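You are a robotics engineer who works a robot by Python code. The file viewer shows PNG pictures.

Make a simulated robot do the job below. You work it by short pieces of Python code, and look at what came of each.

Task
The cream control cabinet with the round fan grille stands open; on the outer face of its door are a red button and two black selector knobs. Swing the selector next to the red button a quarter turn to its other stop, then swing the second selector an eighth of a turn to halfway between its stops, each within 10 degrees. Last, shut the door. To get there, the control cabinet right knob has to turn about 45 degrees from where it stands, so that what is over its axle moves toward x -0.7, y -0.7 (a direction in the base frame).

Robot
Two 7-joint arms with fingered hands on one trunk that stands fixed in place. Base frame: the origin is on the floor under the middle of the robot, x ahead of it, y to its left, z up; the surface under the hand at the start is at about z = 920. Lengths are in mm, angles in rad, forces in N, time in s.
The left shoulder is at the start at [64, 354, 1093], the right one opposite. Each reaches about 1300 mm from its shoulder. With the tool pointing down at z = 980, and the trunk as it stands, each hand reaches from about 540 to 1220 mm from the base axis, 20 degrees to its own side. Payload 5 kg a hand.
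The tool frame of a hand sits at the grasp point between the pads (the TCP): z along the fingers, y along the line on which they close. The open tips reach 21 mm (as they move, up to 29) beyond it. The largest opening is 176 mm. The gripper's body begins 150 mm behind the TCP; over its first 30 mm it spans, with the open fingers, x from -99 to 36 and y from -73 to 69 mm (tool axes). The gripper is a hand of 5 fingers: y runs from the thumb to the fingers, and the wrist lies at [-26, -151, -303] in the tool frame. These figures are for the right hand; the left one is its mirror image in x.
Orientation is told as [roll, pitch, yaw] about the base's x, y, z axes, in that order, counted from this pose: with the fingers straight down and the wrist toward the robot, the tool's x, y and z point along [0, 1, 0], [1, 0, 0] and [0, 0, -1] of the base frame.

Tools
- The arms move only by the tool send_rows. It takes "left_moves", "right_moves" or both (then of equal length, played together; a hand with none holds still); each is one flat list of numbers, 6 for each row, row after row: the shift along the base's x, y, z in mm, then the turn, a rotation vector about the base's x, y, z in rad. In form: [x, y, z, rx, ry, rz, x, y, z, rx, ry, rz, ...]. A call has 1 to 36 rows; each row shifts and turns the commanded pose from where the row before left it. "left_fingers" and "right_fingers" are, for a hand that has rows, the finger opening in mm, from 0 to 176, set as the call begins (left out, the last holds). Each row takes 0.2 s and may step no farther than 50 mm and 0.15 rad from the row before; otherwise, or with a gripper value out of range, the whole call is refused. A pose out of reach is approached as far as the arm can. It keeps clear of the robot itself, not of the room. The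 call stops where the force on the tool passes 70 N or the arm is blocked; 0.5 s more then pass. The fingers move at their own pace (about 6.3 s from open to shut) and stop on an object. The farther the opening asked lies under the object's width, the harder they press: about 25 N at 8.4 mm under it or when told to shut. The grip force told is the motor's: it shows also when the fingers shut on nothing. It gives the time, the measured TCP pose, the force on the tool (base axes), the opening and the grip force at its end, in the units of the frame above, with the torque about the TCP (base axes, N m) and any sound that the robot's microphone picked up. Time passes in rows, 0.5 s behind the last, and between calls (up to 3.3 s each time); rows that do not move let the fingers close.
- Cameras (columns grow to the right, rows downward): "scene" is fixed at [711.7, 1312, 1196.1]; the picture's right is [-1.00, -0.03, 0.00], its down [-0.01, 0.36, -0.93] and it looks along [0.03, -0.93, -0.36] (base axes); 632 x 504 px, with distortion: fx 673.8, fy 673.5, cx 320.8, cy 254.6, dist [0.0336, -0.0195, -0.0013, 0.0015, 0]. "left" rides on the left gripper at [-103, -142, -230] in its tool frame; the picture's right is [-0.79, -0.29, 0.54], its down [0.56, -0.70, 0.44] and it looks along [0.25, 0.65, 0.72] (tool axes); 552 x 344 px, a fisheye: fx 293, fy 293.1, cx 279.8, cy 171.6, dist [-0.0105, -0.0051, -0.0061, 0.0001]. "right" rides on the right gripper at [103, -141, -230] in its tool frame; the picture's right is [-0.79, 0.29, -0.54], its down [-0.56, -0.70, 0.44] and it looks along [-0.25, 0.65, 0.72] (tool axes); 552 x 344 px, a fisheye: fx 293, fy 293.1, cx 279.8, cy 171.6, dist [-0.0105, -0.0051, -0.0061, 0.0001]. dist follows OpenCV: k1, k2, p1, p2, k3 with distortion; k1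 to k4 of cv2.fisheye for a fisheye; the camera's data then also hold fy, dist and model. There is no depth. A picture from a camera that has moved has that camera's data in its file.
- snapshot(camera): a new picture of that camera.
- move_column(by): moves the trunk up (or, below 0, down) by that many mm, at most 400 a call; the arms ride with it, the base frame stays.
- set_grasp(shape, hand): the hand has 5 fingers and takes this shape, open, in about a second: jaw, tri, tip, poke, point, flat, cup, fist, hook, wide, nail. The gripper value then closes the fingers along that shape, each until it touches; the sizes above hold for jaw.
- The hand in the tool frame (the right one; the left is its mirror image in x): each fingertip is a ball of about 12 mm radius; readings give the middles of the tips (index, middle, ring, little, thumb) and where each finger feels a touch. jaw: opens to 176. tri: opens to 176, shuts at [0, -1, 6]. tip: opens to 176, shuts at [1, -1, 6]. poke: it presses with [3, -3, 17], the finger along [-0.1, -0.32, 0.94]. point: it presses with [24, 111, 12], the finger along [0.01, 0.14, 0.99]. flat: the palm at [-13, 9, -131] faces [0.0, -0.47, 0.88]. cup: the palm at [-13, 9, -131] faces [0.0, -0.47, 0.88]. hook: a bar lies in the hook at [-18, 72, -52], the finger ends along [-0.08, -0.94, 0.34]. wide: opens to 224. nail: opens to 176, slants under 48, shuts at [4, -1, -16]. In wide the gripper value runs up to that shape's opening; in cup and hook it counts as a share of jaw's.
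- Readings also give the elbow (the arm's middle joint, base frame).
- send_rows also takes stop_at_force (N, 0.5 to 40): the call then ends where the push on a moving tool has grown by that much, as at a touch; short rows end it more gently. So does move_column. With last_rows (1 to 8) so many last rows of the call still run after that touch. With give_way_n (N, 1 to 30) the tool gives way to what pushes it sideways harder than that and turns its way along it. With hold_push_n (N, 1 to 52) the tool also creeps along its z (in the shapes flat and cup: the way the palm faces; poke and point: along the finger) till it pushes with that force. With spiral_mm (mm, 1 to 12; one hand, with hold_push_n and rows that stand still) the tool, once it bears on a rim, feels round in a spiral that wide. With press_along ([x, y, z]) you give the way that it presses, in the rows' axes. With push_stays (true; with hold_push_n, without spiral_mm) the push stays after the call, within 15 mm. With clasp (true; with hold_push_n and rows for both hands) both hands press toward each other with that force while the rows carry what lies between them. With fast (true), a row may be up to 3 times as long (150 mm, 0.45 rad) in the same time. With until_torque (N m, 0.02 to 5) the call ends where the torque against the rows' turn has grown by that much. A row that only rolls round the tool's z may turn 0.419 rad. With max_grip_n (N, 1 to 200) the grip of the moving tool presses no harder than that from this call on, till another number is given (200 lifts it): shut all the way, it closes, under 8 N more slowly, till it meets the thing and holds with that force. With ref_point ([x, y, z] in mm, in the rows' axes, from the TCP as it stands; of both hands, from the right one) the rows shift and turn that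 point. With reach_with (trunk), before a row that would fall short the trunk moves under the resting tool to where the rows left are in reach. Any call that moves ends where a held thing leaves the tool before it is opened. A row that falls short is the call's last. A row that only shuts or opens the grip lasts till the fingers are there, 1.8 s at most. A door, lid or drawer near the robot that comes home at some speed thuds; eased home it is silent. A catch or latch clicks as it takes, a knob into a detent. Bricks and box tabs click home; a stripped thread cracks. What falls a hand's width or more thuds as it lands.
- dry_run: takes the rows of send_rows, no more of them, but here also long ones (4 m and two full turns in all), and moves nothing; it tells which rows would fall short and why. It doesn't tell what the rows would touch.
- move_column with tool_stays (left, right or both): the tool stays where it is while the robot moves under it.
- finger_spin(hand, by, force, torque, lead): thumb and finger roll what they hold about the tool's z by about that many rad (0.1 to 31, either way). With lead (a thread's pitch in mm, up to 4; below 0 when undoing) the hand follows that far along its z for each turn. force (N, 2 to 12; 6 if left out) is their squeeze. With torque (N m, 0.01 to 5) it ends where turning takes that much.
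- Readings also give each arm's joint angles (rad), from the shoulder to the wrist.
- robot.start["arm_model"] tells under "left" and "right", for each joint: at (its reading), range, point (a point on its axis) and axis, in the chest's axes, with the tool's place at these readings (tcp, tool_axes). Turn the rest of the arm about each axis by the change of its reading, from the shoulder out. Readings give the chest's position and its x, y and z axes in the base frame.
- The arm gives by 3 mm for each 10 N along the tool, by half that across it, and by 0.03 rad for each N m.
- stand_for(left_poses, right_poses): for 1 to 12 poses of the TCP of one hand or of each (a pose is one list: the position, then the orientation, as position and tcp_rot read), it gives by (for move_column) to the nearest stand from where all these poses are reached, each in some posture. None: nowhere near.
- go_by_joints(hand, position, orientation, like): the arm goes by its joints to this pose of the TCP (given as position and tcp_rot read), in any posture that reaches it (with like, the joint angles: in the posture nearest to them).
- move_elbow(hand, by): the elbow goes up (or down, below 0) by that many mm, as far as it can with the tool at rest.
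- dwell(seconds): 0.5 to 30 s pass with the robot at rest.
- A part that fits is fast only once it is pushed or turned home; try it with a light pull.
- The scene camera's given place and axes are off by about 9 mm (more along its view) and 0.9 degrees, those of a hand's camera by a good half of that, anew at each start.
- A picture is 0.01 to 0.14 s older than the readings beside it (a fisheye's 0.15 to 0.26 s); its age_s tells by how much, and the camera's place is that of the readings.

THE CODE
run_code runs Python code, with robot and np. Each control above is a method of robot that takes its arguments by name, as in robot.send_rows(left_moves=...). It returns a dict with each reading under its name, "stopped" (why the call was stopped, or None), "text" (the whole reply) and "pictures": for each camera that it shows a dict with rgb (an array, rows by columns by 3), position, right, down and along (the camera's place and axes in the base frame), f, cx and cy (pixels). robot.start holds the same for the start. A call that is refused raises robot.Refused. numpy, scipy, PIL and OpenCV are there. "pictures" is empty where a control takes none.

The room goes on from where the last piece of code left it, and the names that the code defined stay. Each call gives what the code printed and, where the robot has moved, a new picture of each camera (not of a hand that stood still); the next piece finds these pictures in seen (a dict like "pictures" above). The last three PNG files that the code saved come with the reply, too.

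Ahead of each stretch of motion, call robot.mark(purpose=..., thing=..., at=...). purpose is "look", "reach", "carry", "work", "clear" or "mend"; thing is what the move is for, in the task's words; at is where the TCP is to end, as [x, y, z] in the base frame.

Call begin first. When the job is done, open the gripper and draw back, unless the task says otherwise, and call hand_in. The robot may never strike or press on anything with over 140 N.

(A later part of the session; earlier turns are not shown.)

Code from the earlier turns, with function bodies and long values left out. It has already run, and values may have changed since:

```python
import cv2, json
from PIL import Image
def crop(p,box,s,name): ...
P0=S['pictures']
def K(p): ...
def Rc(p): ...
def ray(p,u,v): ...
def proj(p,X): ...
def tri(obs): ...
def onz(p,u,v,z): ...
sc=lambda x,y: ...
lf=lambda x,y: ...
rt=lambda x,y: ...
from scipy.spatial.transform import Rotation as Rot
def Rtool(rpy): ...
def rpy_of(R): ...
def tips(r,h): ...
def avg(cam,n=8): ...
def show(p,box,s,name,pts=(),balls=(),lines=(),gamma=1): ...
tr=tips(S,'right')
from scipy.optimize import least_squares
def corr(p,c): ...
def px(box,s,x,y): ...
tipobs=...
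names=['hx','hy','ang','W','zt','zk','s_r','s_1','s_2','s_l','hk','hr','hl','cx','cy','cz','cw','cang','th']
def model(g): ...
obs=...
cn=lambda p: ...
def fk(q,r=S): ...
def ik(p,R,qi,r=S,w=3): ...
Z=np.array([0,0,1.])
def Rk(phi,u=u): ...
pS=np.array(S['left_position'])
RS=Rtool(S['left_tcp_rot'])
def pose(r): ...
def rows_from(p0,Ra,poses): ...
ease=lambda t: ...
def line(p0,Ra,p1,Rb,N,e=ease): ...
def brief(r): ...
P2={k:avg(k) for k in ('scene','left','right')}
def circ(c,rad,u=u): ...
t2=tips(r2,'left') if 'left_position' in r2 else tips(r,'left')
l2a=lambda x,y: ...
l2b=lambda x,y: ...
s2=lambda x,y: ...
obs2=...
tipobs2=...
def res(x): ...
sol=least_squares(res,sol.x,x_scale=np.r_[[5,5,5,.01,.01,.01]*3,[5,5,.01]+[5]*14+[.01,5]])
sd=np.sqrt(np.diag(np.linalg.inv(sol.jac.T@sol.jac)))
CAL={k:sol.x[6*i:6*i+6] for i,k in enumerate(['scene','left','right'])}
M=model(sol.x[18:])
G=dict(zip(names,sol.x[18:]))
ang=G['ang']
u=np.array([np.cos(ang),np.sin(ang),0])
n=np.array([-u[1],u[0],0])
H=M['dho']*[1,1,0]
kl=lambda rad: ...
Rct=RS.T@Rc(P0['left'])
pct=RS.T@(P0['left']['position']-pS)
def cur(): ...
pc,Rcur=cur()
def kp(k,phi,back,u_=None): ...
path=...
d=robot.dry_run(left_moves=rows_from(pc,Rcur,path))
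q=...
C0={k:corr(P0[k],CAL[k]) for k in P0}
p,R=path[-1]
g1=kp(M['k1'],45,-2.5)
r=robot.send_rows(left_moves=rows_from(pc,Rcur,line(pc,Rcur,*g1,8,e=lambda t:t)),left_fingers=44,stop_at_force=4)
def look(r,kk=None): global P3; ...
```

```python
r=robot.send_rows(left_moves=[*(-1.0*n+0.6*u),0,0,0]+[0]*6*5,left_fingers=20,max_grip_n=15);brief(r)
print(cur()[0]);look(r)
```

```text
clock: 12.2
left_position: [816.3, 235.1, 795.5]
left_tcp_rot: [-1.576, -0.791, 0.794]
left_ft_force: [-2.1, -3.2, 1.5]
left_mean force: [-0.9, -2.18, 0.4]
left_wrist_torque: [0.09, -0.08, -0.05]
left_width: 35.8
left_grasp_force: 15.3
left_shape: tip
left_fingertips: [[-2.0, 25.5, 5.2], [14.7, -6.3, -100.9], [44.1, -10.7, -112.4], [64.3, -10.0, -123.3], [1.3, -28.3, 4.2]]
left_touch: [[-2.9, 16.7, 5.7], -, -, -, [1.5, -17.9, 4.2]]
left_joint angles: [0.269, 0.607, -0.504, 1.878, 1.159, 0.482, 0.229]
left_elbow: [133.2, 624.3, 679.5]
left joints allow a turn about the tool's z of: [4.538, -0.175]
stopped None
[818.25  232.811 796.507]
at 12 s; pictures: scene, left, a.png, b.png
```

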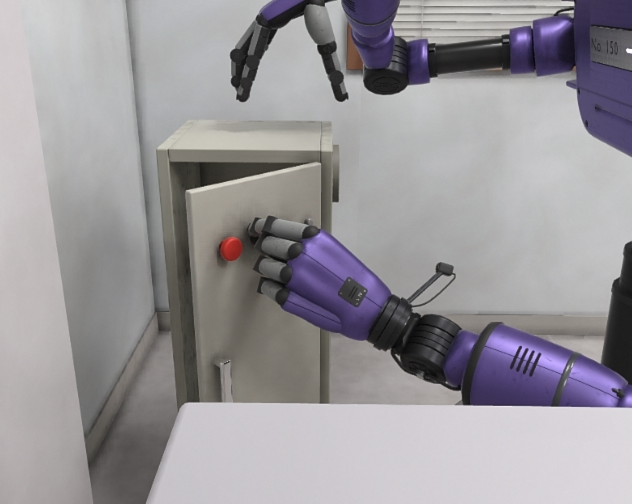

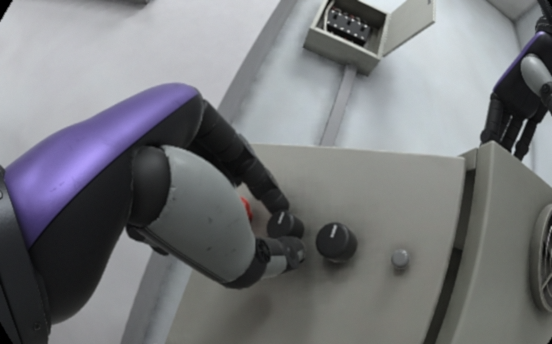

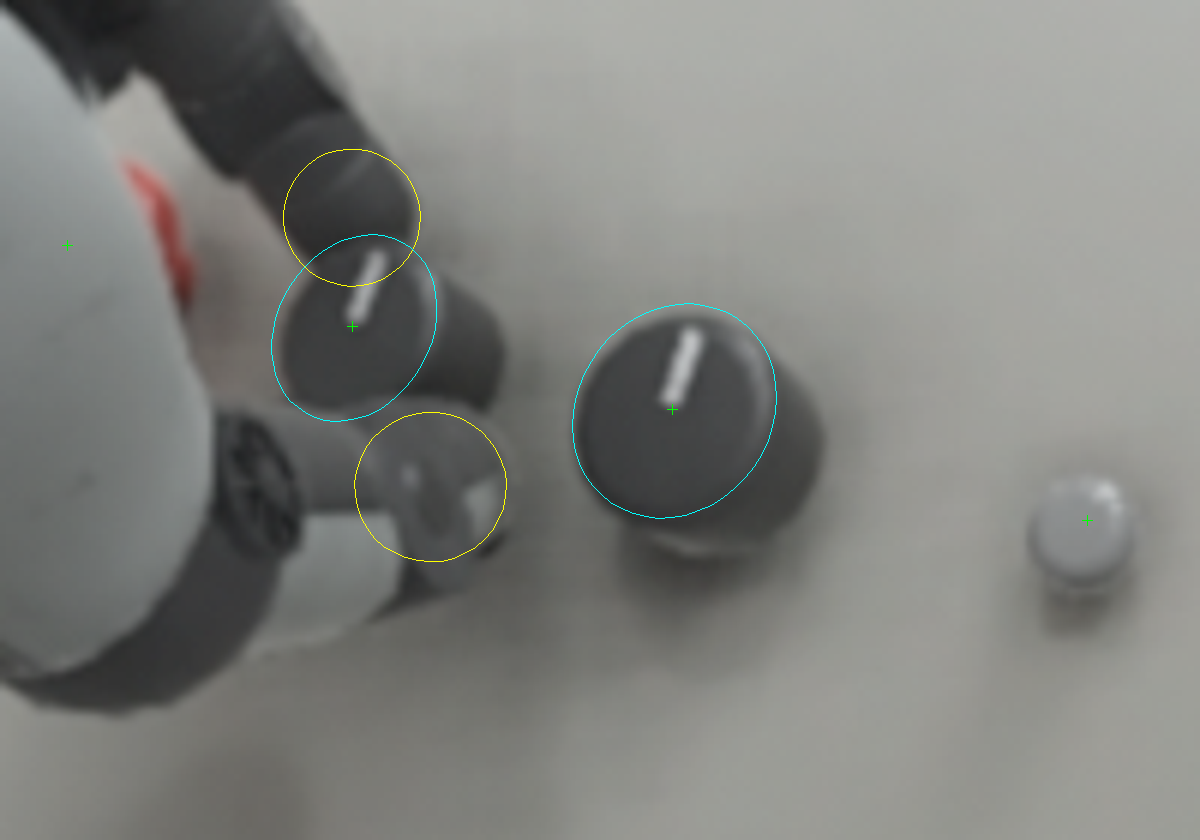

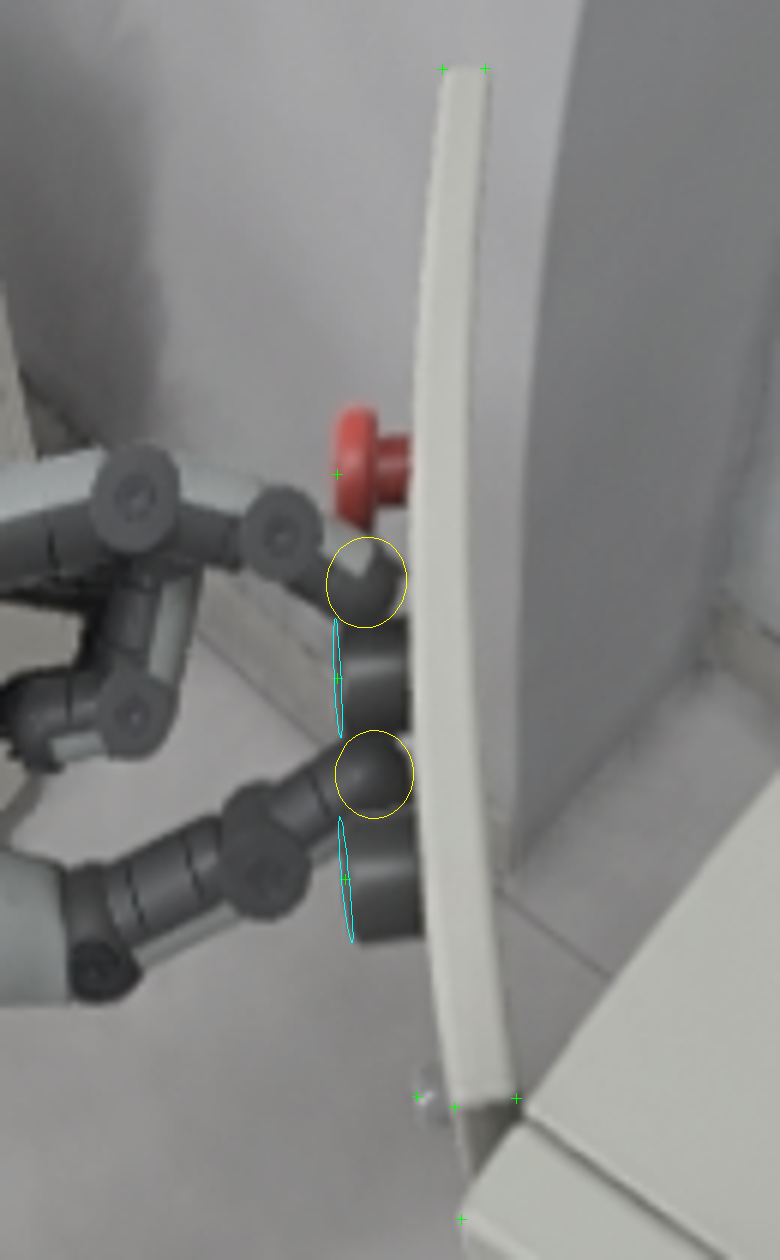

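```python
robot.mark(purpose="work",thing="selector next to the red button",at=g1[0].round().tolist())
def turn_rows(deg,w):
    w=np.array(w,float);w=w/w.sum()*np.radians(deg);return [float(v) for a in w for v in (0,0,0,*(-n*a))]
r=robot.send_rows(left_moves=turn_rows(91,[.4,.8]+[1]*12+[.8,.6,.4,.3]),ref_point=(-1.0*Rk(45,u)[:,1]).tolist(),until_torque=0.35);brief(r)
def phi_of(R): return np.degrees(np.arctan2(R[:,1]@Z,R[:,1]@u))
p,R=cur();print(p,phi_of(R),'torque about axis',np.array(r['left_wrist_torque'])@-n);look(r)
```

```text
clock: 16.1
left_position: [816.3, 234.3, 793.0]
left_tcp_rot: [1.574, -0.775, -2.359]
left_ft_force: [-1.9, -2.1, 0.1]
left_wrist_torque: [-0.04, 0.07, -0.04]
left_width: 36.9
left_grasp_force: 14.9
left_shape: tip
left_fingertips: [[-0.9, 26.6, 6.6], [15.0, -3.8, -102.5], [43.6, -7.1, -114.3], [64.9, -8.7, -123.6], [1.9, -28.1, 4.4]]
left_touch: [[-1.2, 17.6, 5.4], -, -, -, [1.4, -16.7, 3.5]]
left_joint angles: [0.742, 0.873, -0.874, 1.524, 0.11, 0.997, 0.082]
left_elbow: [269.7, 718.1, 819.0]
left joints allow a turn about the tool's z of: [2.967, -1.745]
heard: click
stopped None
[817.861 233.212 794.405] 135.60795297618955 torque about axis -0.07764274480250576
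at 16 s; pictures: scene, left, a.png, b.png
```

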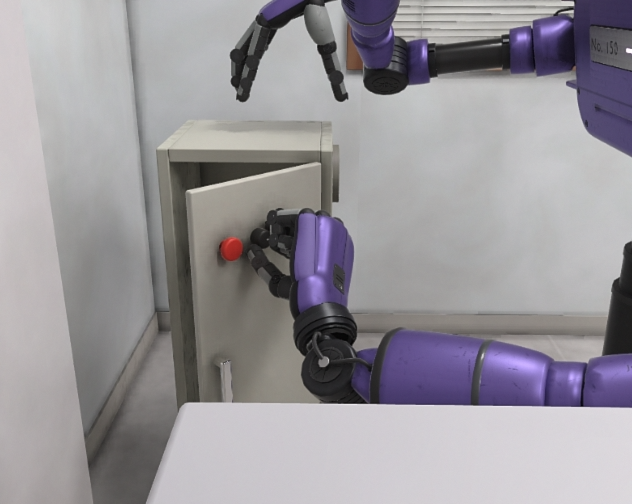

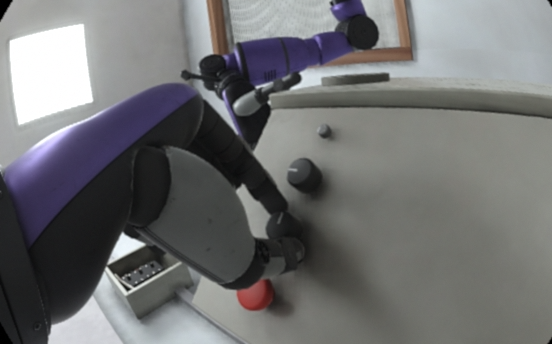

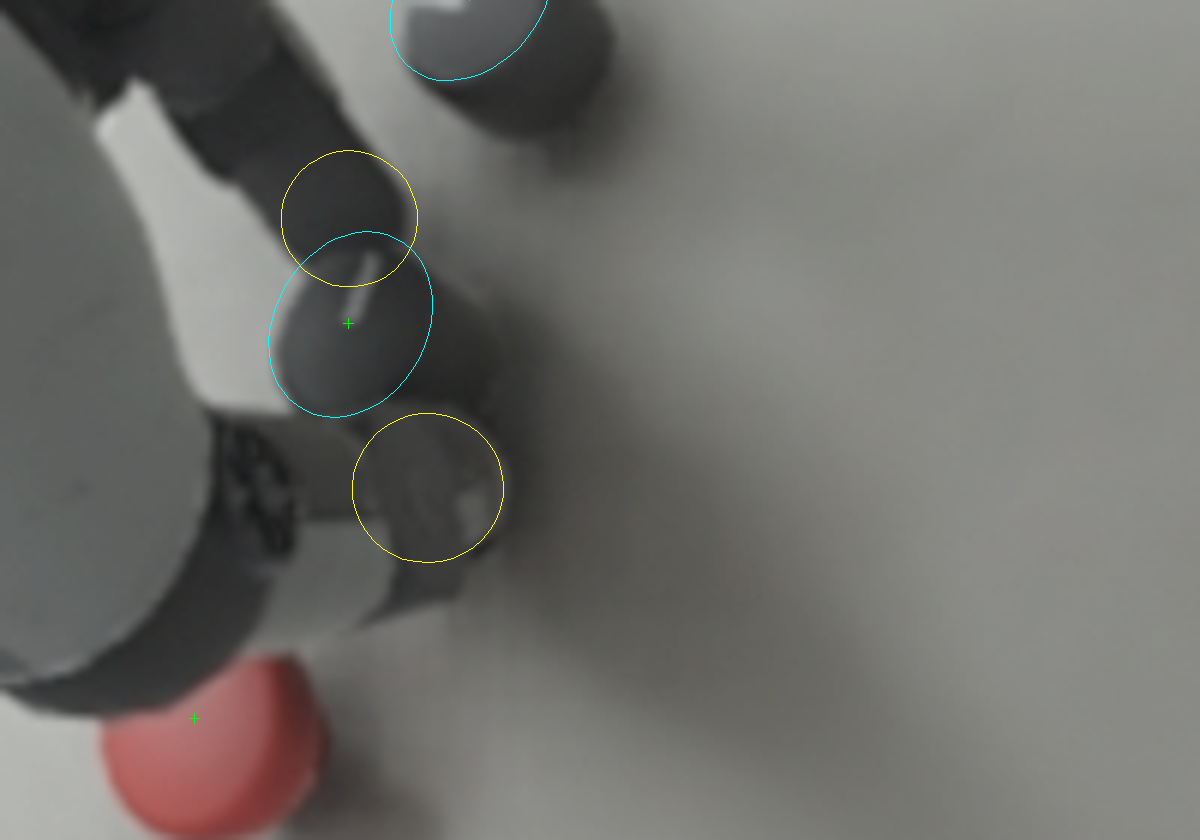

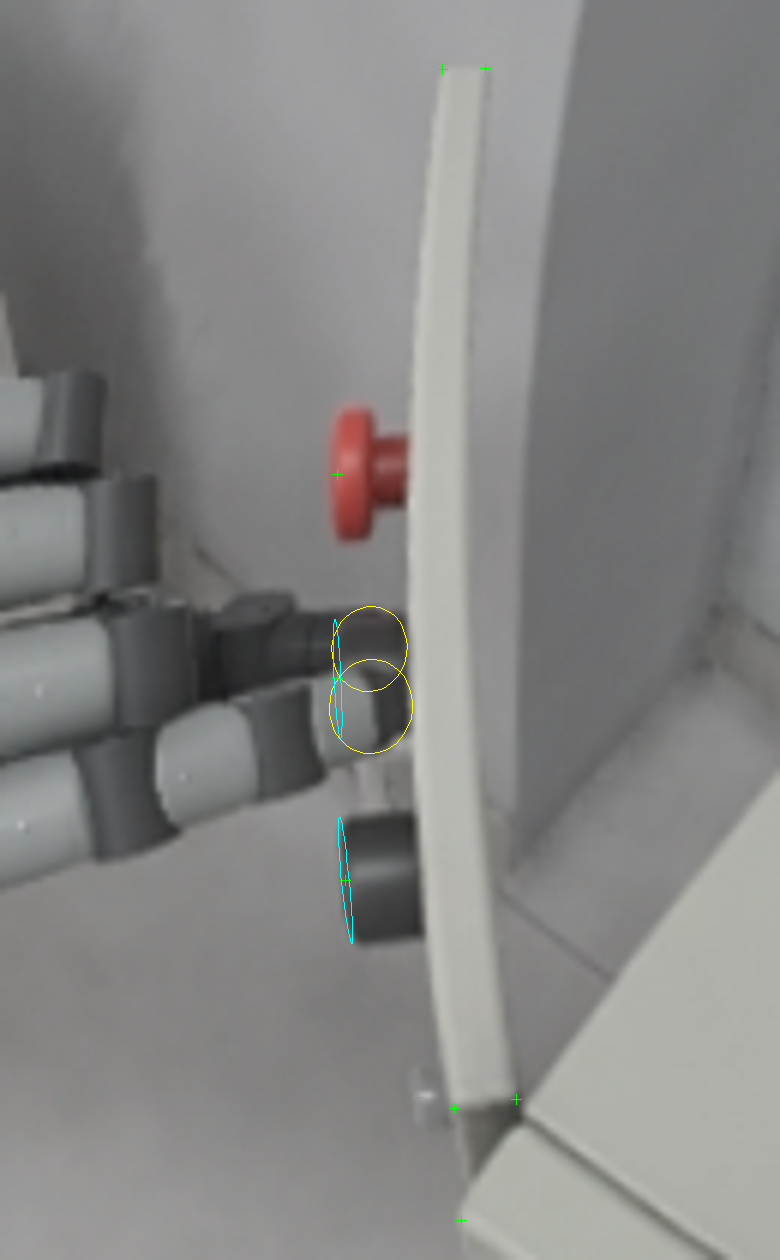

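```python
def rect(p,c,u_,half=24,s=10):
    g=np.arange(-half*s,half*s)/s;a,b=np.meshgrid(g,g)
    X=c-a.reshape(-1,1)*u_-b.reshape(-1,1)*Z;uv=proj(p,X).reshape(len(g),len(g),2).astype(np.float32)
    return cv2.remap(p['rgb'],uv[...,0],uv[...,1],cv2.INTER_CUBIC),a,b
def mark_angle(p,c,u_,rad=13.5):
    im,a,b=rect(p,c,u_);g=im.astype(np.float32).mean(2)
    th=cv2.morphologyEx(g,cv2.MORPH_TOPHAT,cv2.getStructuringElement(cv2.MORPH_ELLIPSE,(61,61)))*(np.hypot(a,b)<rad+3)
    inner=th*(np.hypot(a,b)<10);m=(th>0.5*inner.max()).astype(np.uint8);_,lab=cv2.connectedComponents(m);m=lab==lab.flat[inner.argmax()]
    P=np.stack([a[m],-b[m]],1);c0=P.mean(0);v=np.linalg.svd(P-c0,full_matrices=False)[2][0];v=v*np.sign(v@c0)
    return im,round(float(np.degrees(np.arctan2(v[0],v[1]))),1),c0.round(1)
ims=[]
for p in (corr(P2['left'],CAL['left']),P3['left']):
    for k in ('k1','k2'):
        im,a_,c0=mark_angle(p,M[k],u);ims.append(im);print(k,a_,c0)
Image.fromarray((255*(np.hstack(ims)/255.)**.7).astype(np.uint8)).save('a.png')
```

```text
k1 1.2 [-0.3  8.4]
k2 0.6 [-0.5  7.8]
k1 91.1 [ 5.6 -0. ]
k2 1.8 [-1.2  5.5]
at 16 s; pictures: a.png
```

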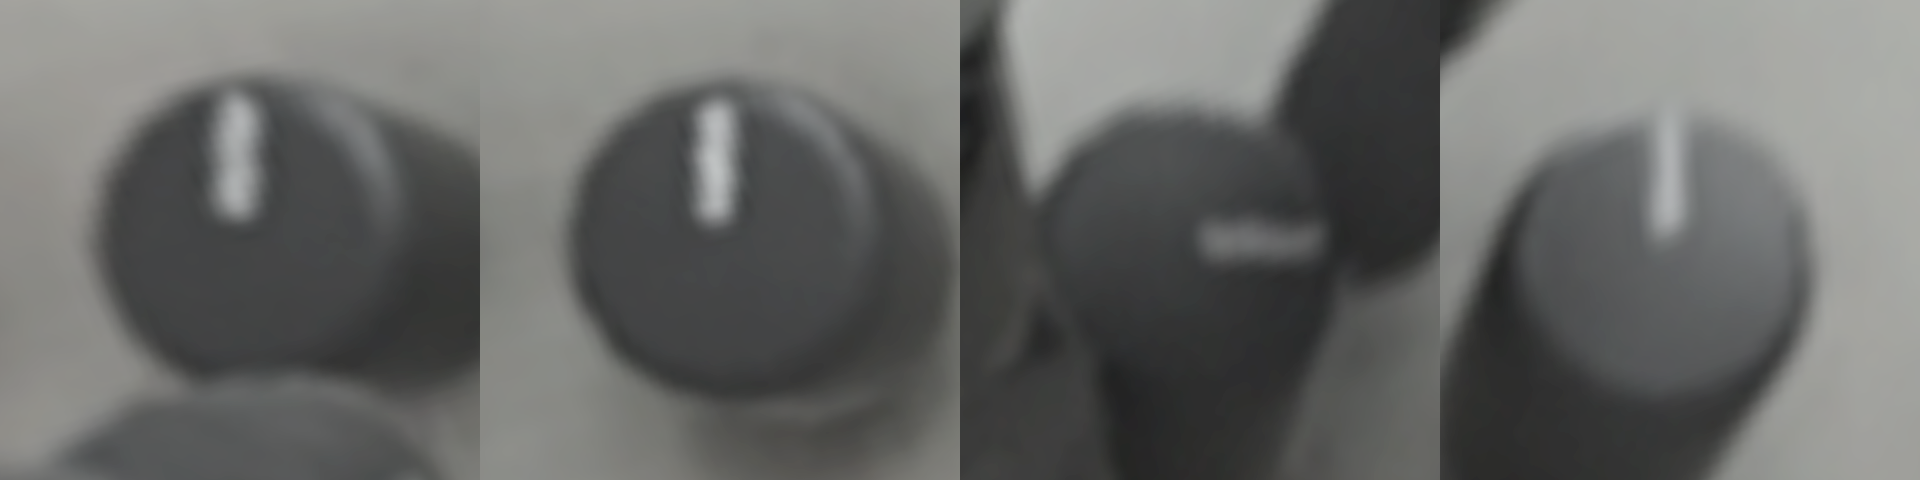

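```python
K1=M['k1']+[0,0,-.9];K2=M['k2']+[0,0,-.9]
pc,Rcur=cur()
robot.mark(purpose="clear",thing="selector next to the red button",at=kp(K1,135.6,24)[0].round().tolist())
path=[(pc,Rcur)]*2+[kp(K1,135.6,b) for b in (-1,6,15,24)]
r=robot.send_rows(left_moves=rows_from(pc,Rcur,path),left_fingers=47);brief(r)
g2=kp(K2,75,-4)
if r['stopped'] is None:
    robot.mark(purpose="reach",thing="second selector",at=g2[0].round().tolist())
    N=12
    path2=[kp(K1+(K2-K1)*ease(t),135.6+(75-135.6)*ease(t),26+14*np.sin(np.pi*t)**.7 if t<1 else 26) for t in np.arange(1,N+1)/N]+[kp(K2,75,b) for b in (19,12,6,1,-2,-4)]
    r=robot.send_rows(left_moves=rows_from(*path[-1],path2));brief(r)
p,R=cur();print(g2[0],p,phi_of(R));look(r)
```

```text
rows 6 max step 9.0 0.004
clock: 18.4
left_position: [796.6, 253.7, 795.6]
left_tcp_rot: [1.565, -0.773, -2.345]
left_ft_force: [0.3, -0.5, 0.0]
left_wrist_torque: [-0.03, 0.02, -0.04]
left_width: 47.9
left_grasp_force: 0.1
left_shape: tip
left_fingertips: [[-0.3, 36.2, 7.0], [14.4, -6.9, -83.3], [42.8, -11.8, -96.6], [62.3, -14.1, -107.6], [0.3, -36.7, 4.4]]
left_joint angles: [0.702, 0.925, -0.852, 1.573, 0.127, 0.997, 0.073]
left_elbow: [244.9, 737.4, 827.7]
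left joints allow a turn about the tool's z of: [2.967, -1.92]
stopped None
rows 18 max step 7.5 0.131
clock: 22.6
left_position: [775.0, 193.0, 797.9]
left_tcp_rot: [-1.565, -1.31, 0.783]
left_ft_force: [-0.4, 1.0, -0.5]
left_wrist_torque: [0.02, -0.01, -0.03]
left_width: 55.7
left_grasp_force: 0.0
left_shape: tip
left_fingertips: [[-9.1, 36.2, 7.1], [23.2, -6.5, -82.8], [43.9, -12.2, -96.6], [62.3, -14.1, -107.6], [0.3, -36.7, 4.4]]
left_joint angles: [0.387, 0.731, -0.714, 1.815, 0.803, 0.719, 0.168]
left_elbow: [172.0, 669.3, 720.8]
left joints allow a turn about the tool's z of: [3.84, -0.698]
stopped None
[775.818 190.98  795.961] [773.713 190.329 796.876] 75.06205076243549
at 23 s; pictures: scene, left, a.png, b.png
```

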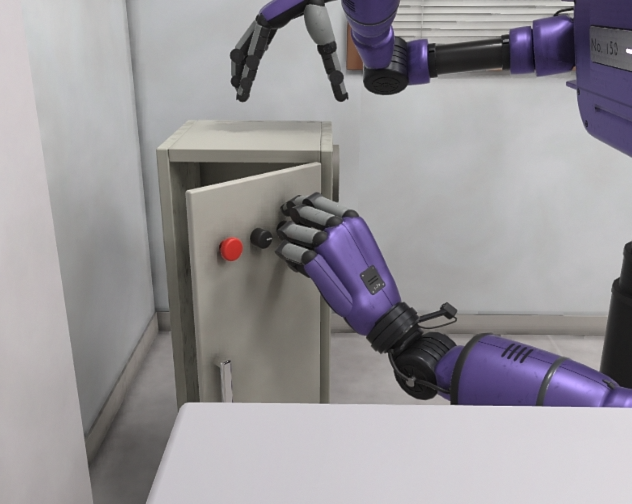

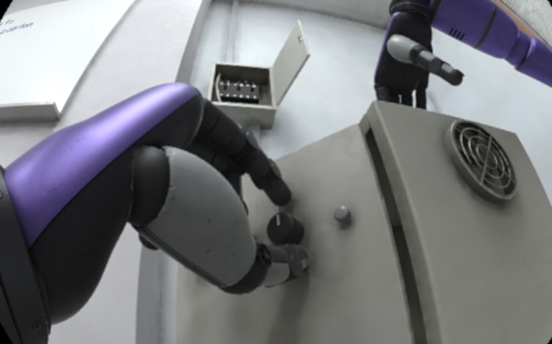

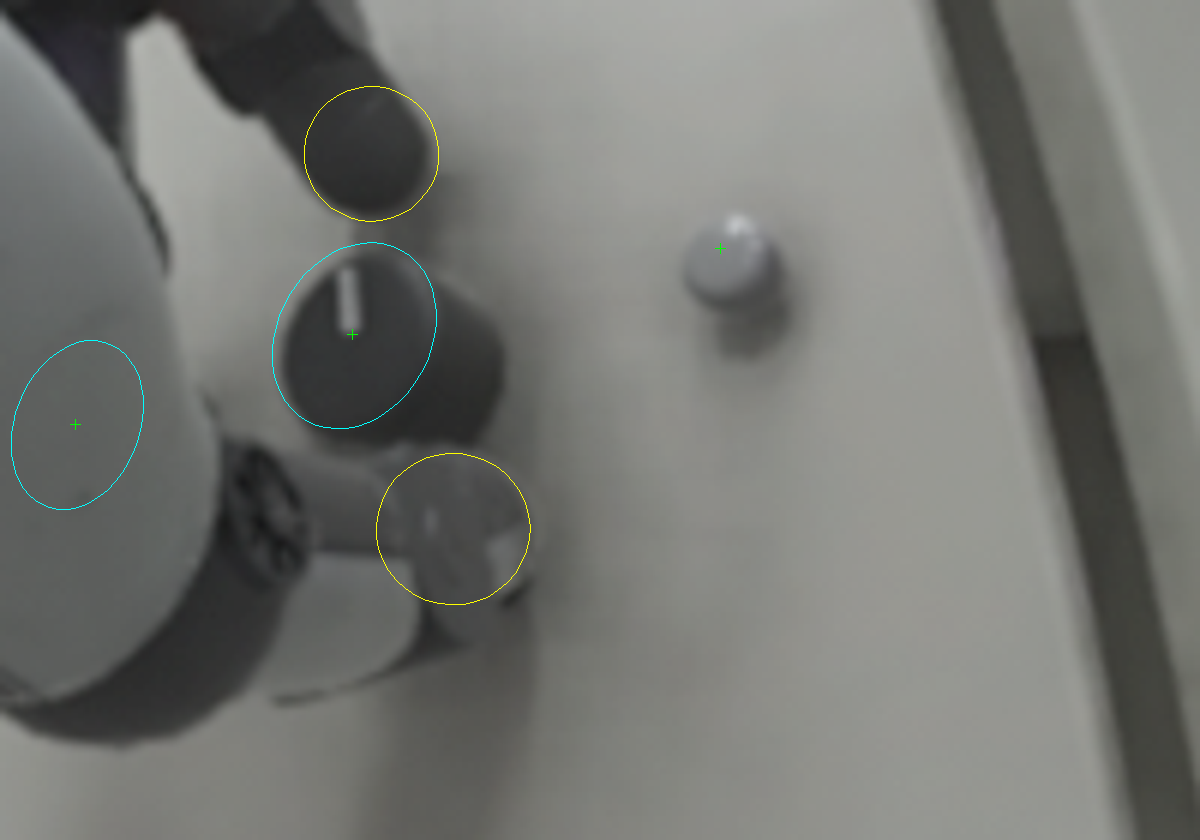

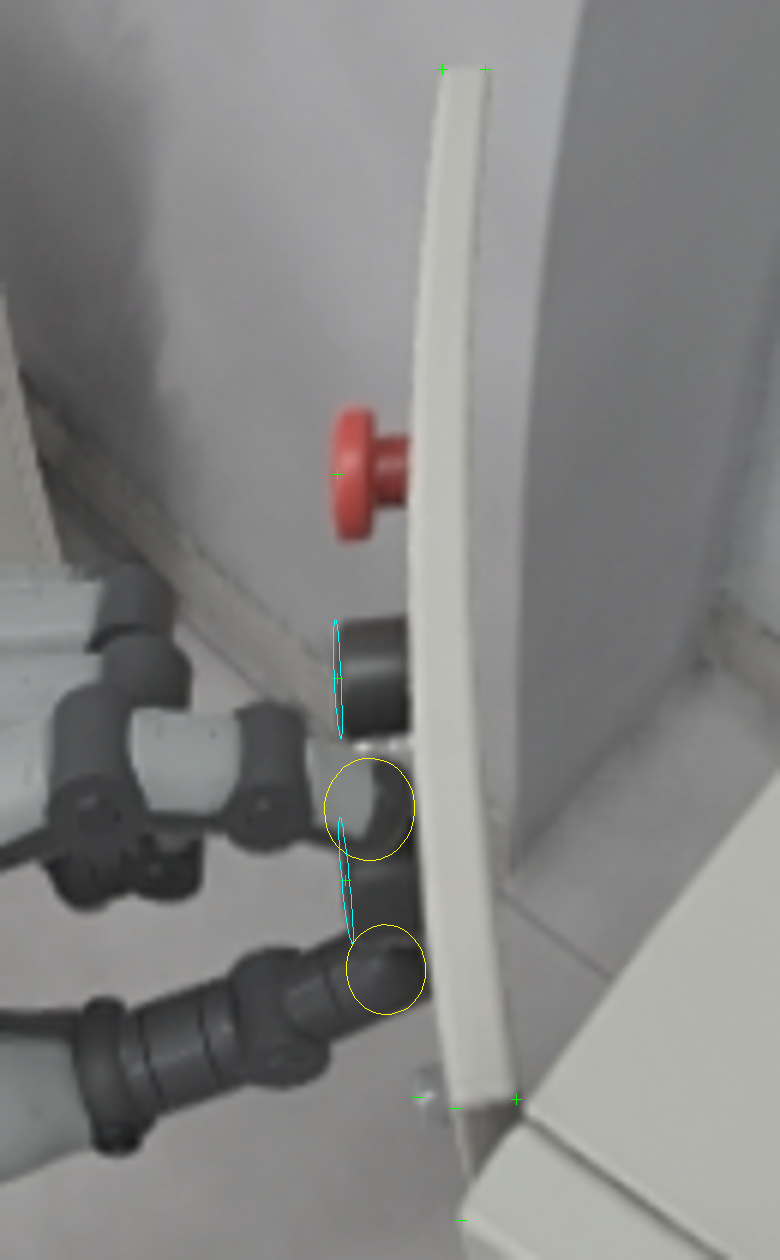

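```python
dl=(g2[0]-p)*0.85+[0,0,-.5]
r=robot.send_rows(left_moves=[*dl,0,0,0]+[0]*6*5,left_fingers=20,max_grip_n=15);brief(r)
p,R=cur();print(g2[0],p,phi_of(R));look(r);print(mark_angle(P3['left'],K2,u)[1:])
```

```text
clock: 27.6
left_position: [776.4, 192.9, 795.5]
left_tcp_rot: [-1.55, -1.314, 0.768]
left_ft_force: [-3.2, -0.3, -0.1]
left_mean force: [-2.13, 0.2, 0.02]
left_wrist_torque: [0.18, 0.04, -0.08]
left_width: 31.7
left_grasp_force: 14.9
left_shape: tip
left_fingertips: [[-1.2, 26.2, 7.2], [15.5, -5.0, -102.2], [43.6, -10.9, -113.0], [64.9, -10.0, -122.4], [1.5, -28.7, 4.5]]
left_touch: [[-0.4, 16.4, 6.4], -, -, -, [-0.7, -20.7, 6.3]]
left_joint angles: [0.393, 0.731, -0.717, 1.81, 0.799, 0.717, 0.173]
left_elbow: [172.3, 672.1, 721.8]
left joints allow a turn about the tool's z of: [3.84, -0.698]
stopped None
[775.818 190.98  795.961] [775.55  191.761 795.884] 75.27889801767995
(0.7, array([-1.6,  8.8]))
at 28 s; pictures: scene, left, a.png, b.png
```

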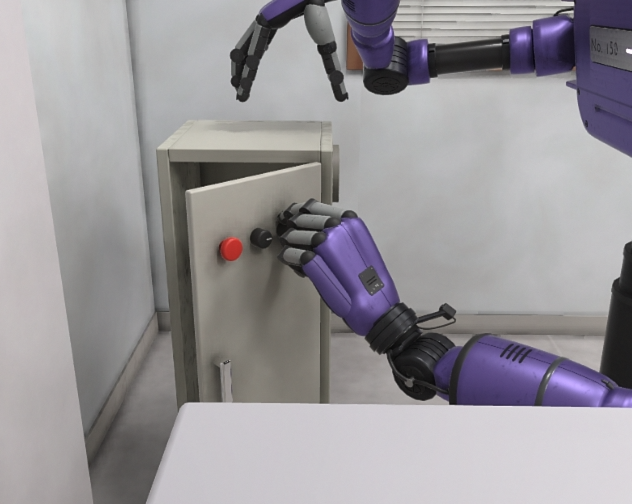

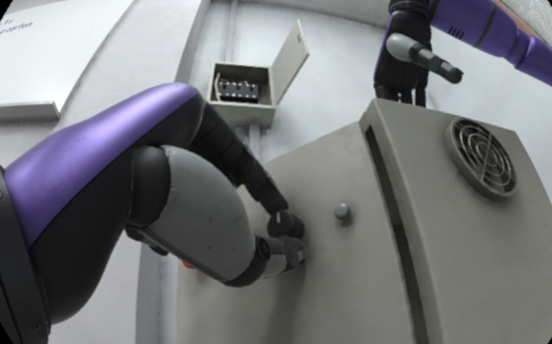

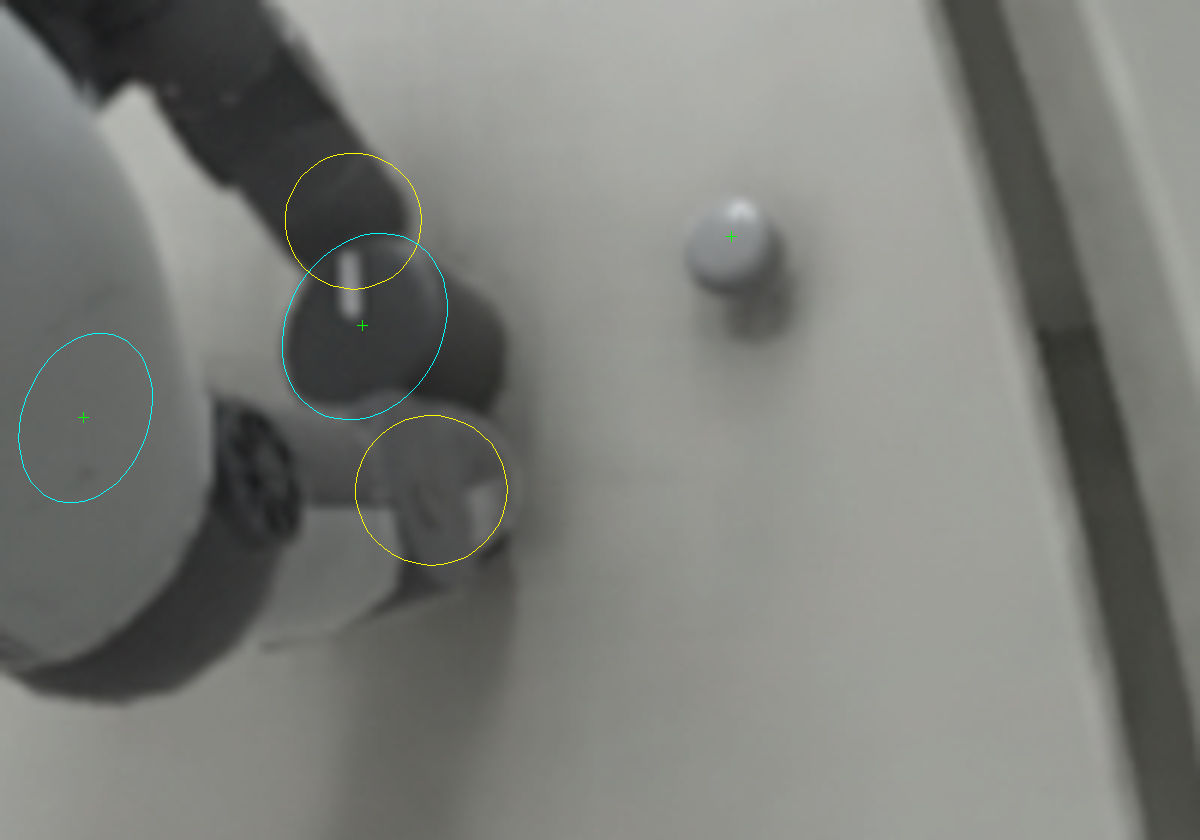

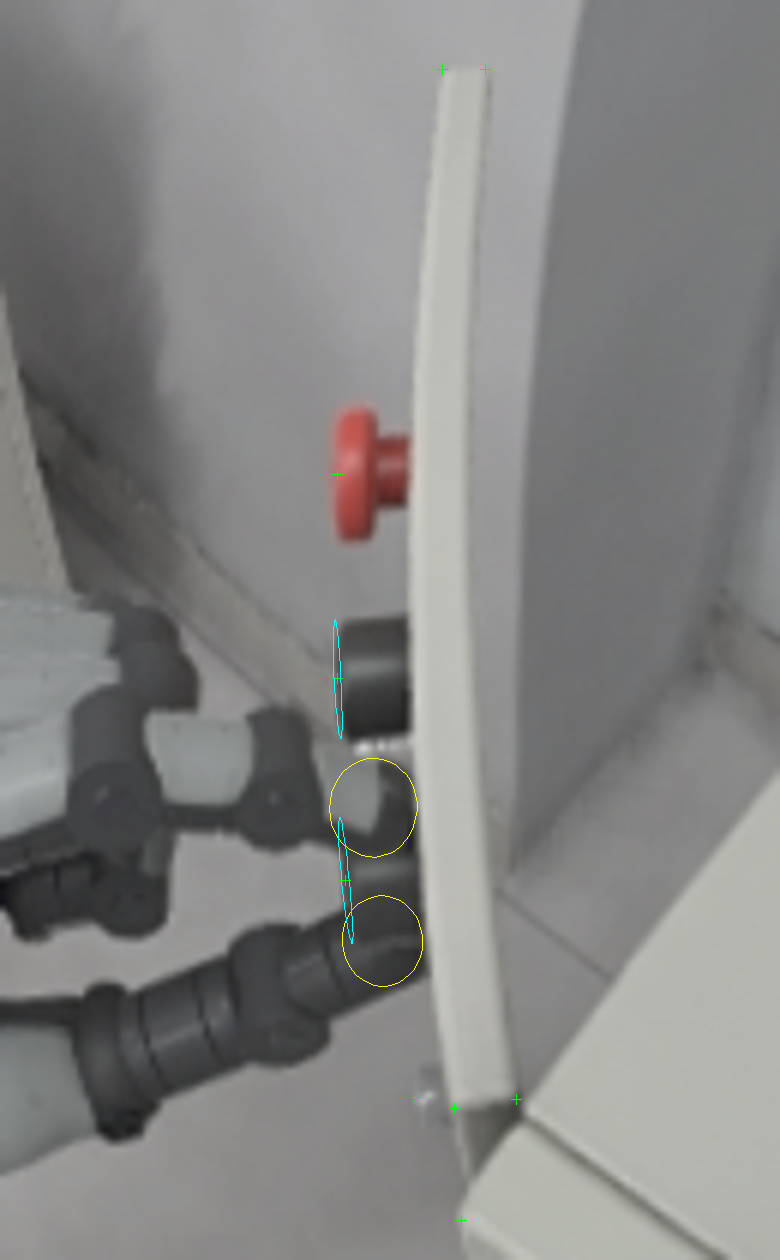

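```python
robot.mark(purpose="work",thing="second selector",at=g2[0].round().tolist())
r=robot.send_rows(left_moves=turn_rows(45.5,[.4,.8]+[1]*5+[.8,.5,.3]),ref_point=(-1.0*Rk(75,u)[:,1]).tolist(),until_torque=0.4);brief(r)
p,R=cur();print(p,phi_of(R));look(r)
im,a_,c0=mark_angle(P3['left'],K2,u);print(a_,c0);Image.fromarray((255*(im/255.)**.6).astype(np.uint8)).save('c.png')
```

```text
clock: 30.0
left_position: [775.0, 191.9, 795.1]
left_tcp_rot: [1.576, -1.033, -2.358]
left_ft_force: [-0.1, 0.5, 0.2]
left_wrist_torque: [-0.03, -0.08, -0.14]
left_width: 31.6
left_grasp_force: 14.8
left_shape: tip
left_fingertips: [[-1.2, 26.2, 7.2], [15.1, -4.0, -103.0], [43.6, -7.8, -113.6], [64.3, -8.5, -123.8], [1.5, -28.7, 4.5]]
left_touch: [[-0.6, 17.6, 5.7], -, -, -, [0.2, -17.5, 5.4]]
left_joint angles: [0.625, 0.853, -0.859, 1.669, 0.298, 0.89, 0.058]
left_elbow: [236.8, 711.9, 789.1]
left joints allow a turn about the tool's z of: [3.142, -1.571]
stopped None
[776.21  191.751 794.243] 120.75696718677206
43.6 [2.9 5.1]
at 30 s; pictures: scene, left, a.png, b.png, c.png
```

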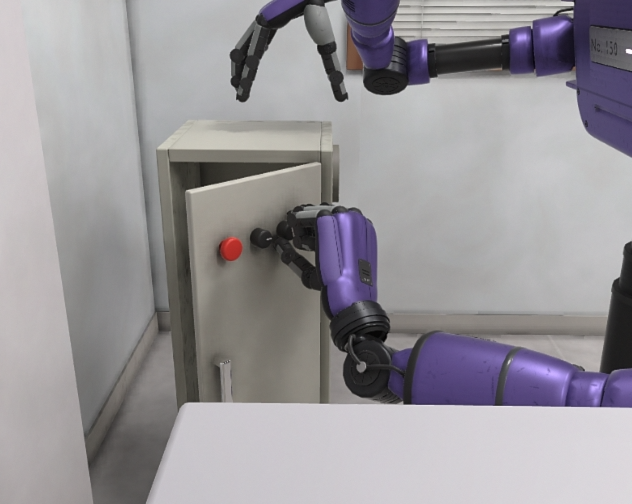

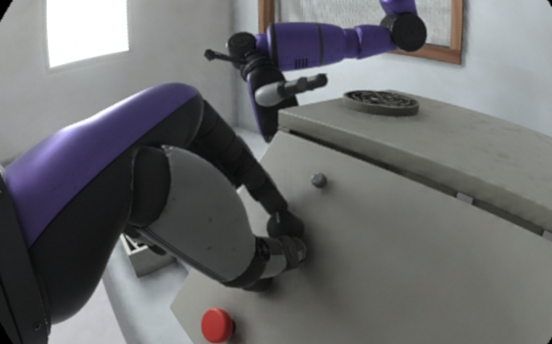

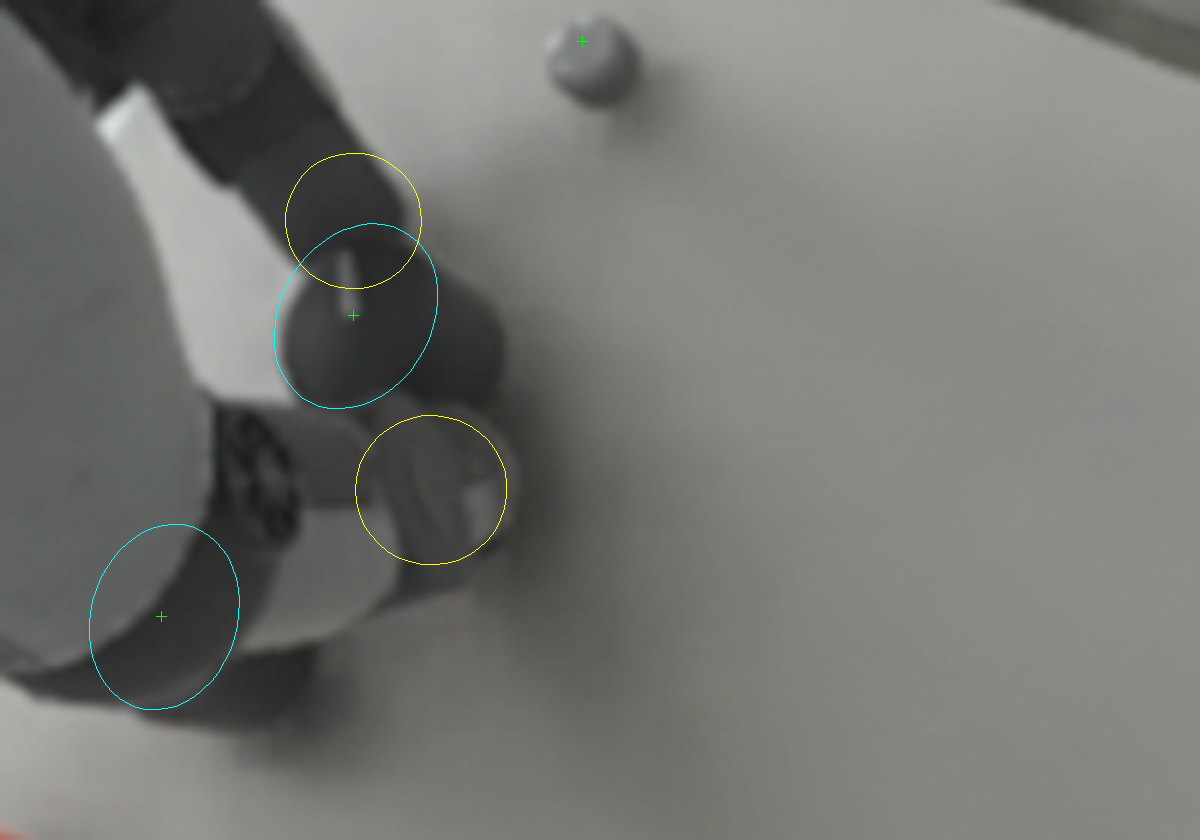

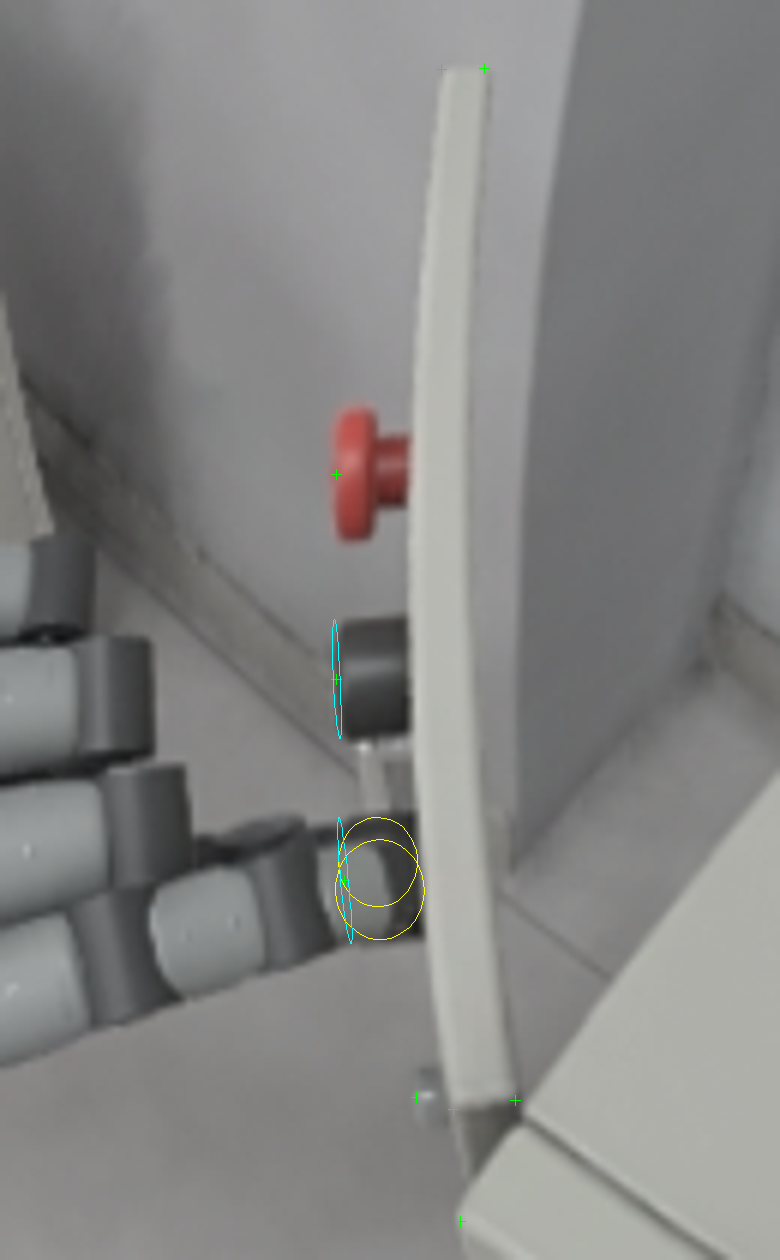

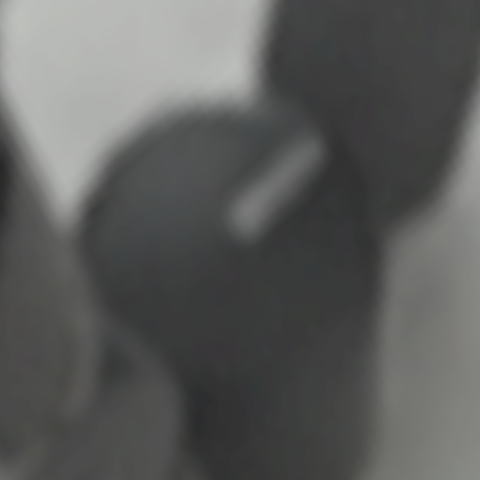

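```python
def uu(a): return np.array([np.cos(a),np.sin(a),0])
def nn(a): return np.array([-np.sin(a),np.cos(a),0])
def push_pose(a,yaw,phi,s,z,gap=0):
    R=Rk(phi,uu(yaw)); ball=H+s*uu(a)+(13+gap)*nn(a)+z*Z
    return ball-R@np.array([0,-1,6.]),R
pc,Rcur=cur()
for phi,s,z,lag in [(90,215,705,25),(90,215,705,15),(70,215,705,15),(60,215,705,10)]:
    path=[kp(K2,120.7,28),push_pose(ang,ang,phi,s,z,35)]+[push_pose(ang*(1-t),ang*(1-t)+np.radians(lag)*t,phi,s,z) for t in np.linspace(0,1.05,5)]
    print(phi,s,z,lag,robot.dry_run(left_moves=rows_from(pc,Rcur,path))['text'].split('\n')[0])
    q=np.array(r['left_joint angles']);off=pc-fk(q,r)[0]
    for p,R in path:
        q,e=ik(p-off,R,q,r);print('  ',q.round(2),round(e,1),fk(q,r)[2][3].round(),fk(q,r)[2][5].round())
```

```text
rows 7 max step 146.8 0.536
90 215 705 25 every row is in reach
   [ 0.57  0.91 -0.84  1.73  0.33  0.89  0.05] 0.0 [212. 732. 801.] [593. 495. 692.]
   [ 0.56  0.77 -0.84  1.38  0.54  1.05  0.37] 0.0 [227. 679. 750.] [623. 526. 568.]
   [ 0.6   0.71 -0.85  1.33  0.53  1.03  0.38] 0.0 [250. 658. 742.] [648. 501. 568.]
   [ 0.72  0.64 -0.93  1.19  0.46  1.09  0.5 ] 0.0 [300. 628. 748.] [701. 486. 568.]
   [ 0.83  0.56 -0.99  1.04  0.41  1.16  0.6 ] 0.0 [346. 591. 755.] [749. 463. 568.]
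   [ 0.91  0.46 -1.05  0.88  0.36  1.24  0.69] 0.0 [386. 548. 764.] [789. 434. 568.]
   [ 0.98  0.36 -1.1   0.73  0.32  1.32  0.77] 0.0 [420. 500. 775.] [821. 401. 568.]
rows 7 max step 146.8 0.536
90 215 705 15 left hand would fall short: row 7 (row 7: the arm is stretched; short by 24.0 mm and 0.07 rad; the last pose is in reach with the trunk moved by -150.0 mm; with reach_with the robot looks for a place from which the rows are in reach)
   [ 0.57  0.91 -0.84  1.73  0.33  0.89  0.05] 0.0 [212. 732. 801.] [593. 495. 692.]
   [ 0.56  0.77 -0.84  1.38  0.54  1.05  0.37] 0.0 [227. 679. 750.] [623. 526. 568.]
   [ 0.6   0.71 -0.85  1.33  0.53  1.03  0.38] 0.0 [250. 658. 742.] [648. 501. 568.]
   [ 0.75  0.64 -0.95  1.14  0.44  1.13  0.55] 0.0 [311. 625. 753.] [713. 494. 568.]
   [ 0.89  0.53 -1.03  0.92  0.36  1.26  0.71] 0.0 [369. 578. 767.] [774. 476. 568.]
   [ 1.01  0.38 -1.1   0.65  0.3   1.42  0.85] 0.1 [425. 509. 785.] [829. 449. 568.]
   [ 1.14  0.13 -1.15  0.16  0.25  1.7   0.99] 5.0 [482. 387. 821.] [870. 414. 572.]
rows 7 max step 147.1 0.885
70 215 705 15 every row is in reach
   [ 0.57  0.91 -0.84  1.73  0.33  0.89  0.05] 0.0 [212. 732. 801.] [593. 495. 692.]
   [ 0.46  0.75 -0.78  1.5   0.75  0.91  0.45] 0.0 [197. 675. 733.] [586. 488. 568.]
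   [ 0.51  0.7  -0.79  1.45  0.74  0.89  0.45] 0.0 [219. 653. 724.] [611. 464. 568.]
   [ 0.67  0.66 -0.91  1.29  0.64  0.94  0.65] 0.0 [278. 635. 739.] [671. 462. 568.]
   [ 0.8   0.59 -1.02  1.12  0.55  1.03  0.83] 0.0 [333. 603. 754.] [728. 450. 568.]
   [ 0.92  0.49 -1.11  0.93  0.48  1.14  0.99] 0.0 [384. 559. 769.] [780. 430. 568.]
   [ 1.02  0.37 -1.18  0.7   0.41  1.27  1.14] 0.0 [429. 500. 785.] [825. 402. 568.]
rows 7 max step 147.3 1.059
60 215 705 10 every row is in reach
   [ 0.57  0.91 -0.84  1.73  0.33  0.89  0.05] 0.0 [212. 732. 801.] [593. 495. 692.]
   [ 0.41  0.74 -0.74  1.57  0.87  0.83  0.47] 0.0 [180. 672. 725.] [568. 470. 575.]
   [ 0.46  0.69 -0.75  1.52  0.86  0.8   0.46] 0.0 [203. 650. 715.] [593. 445. 575.]
   [ 0.64  0.67 -0.9   1.36  0.74  0.86  0.71] 0.0 [266. 641. 737.] [656. 452. 575.]
   [ 0.8   0.61 -1.04  1.18  0.63  0.94  0.94] 0.0 [327. 615. 757.] [717. 447. 575.]
   [ 0.93  0.52 -1.15  0.97  0.53  1.06  1.14] 0.0 [383. 572. 776.] [775. 431. 575.]
   [ 1.04  0.38 -1.24  0.72  0.45  1.23  1.32] 0.1 [433. 508. 793.] [827. 406. 575.]
at 30 s; pictures: scene
```

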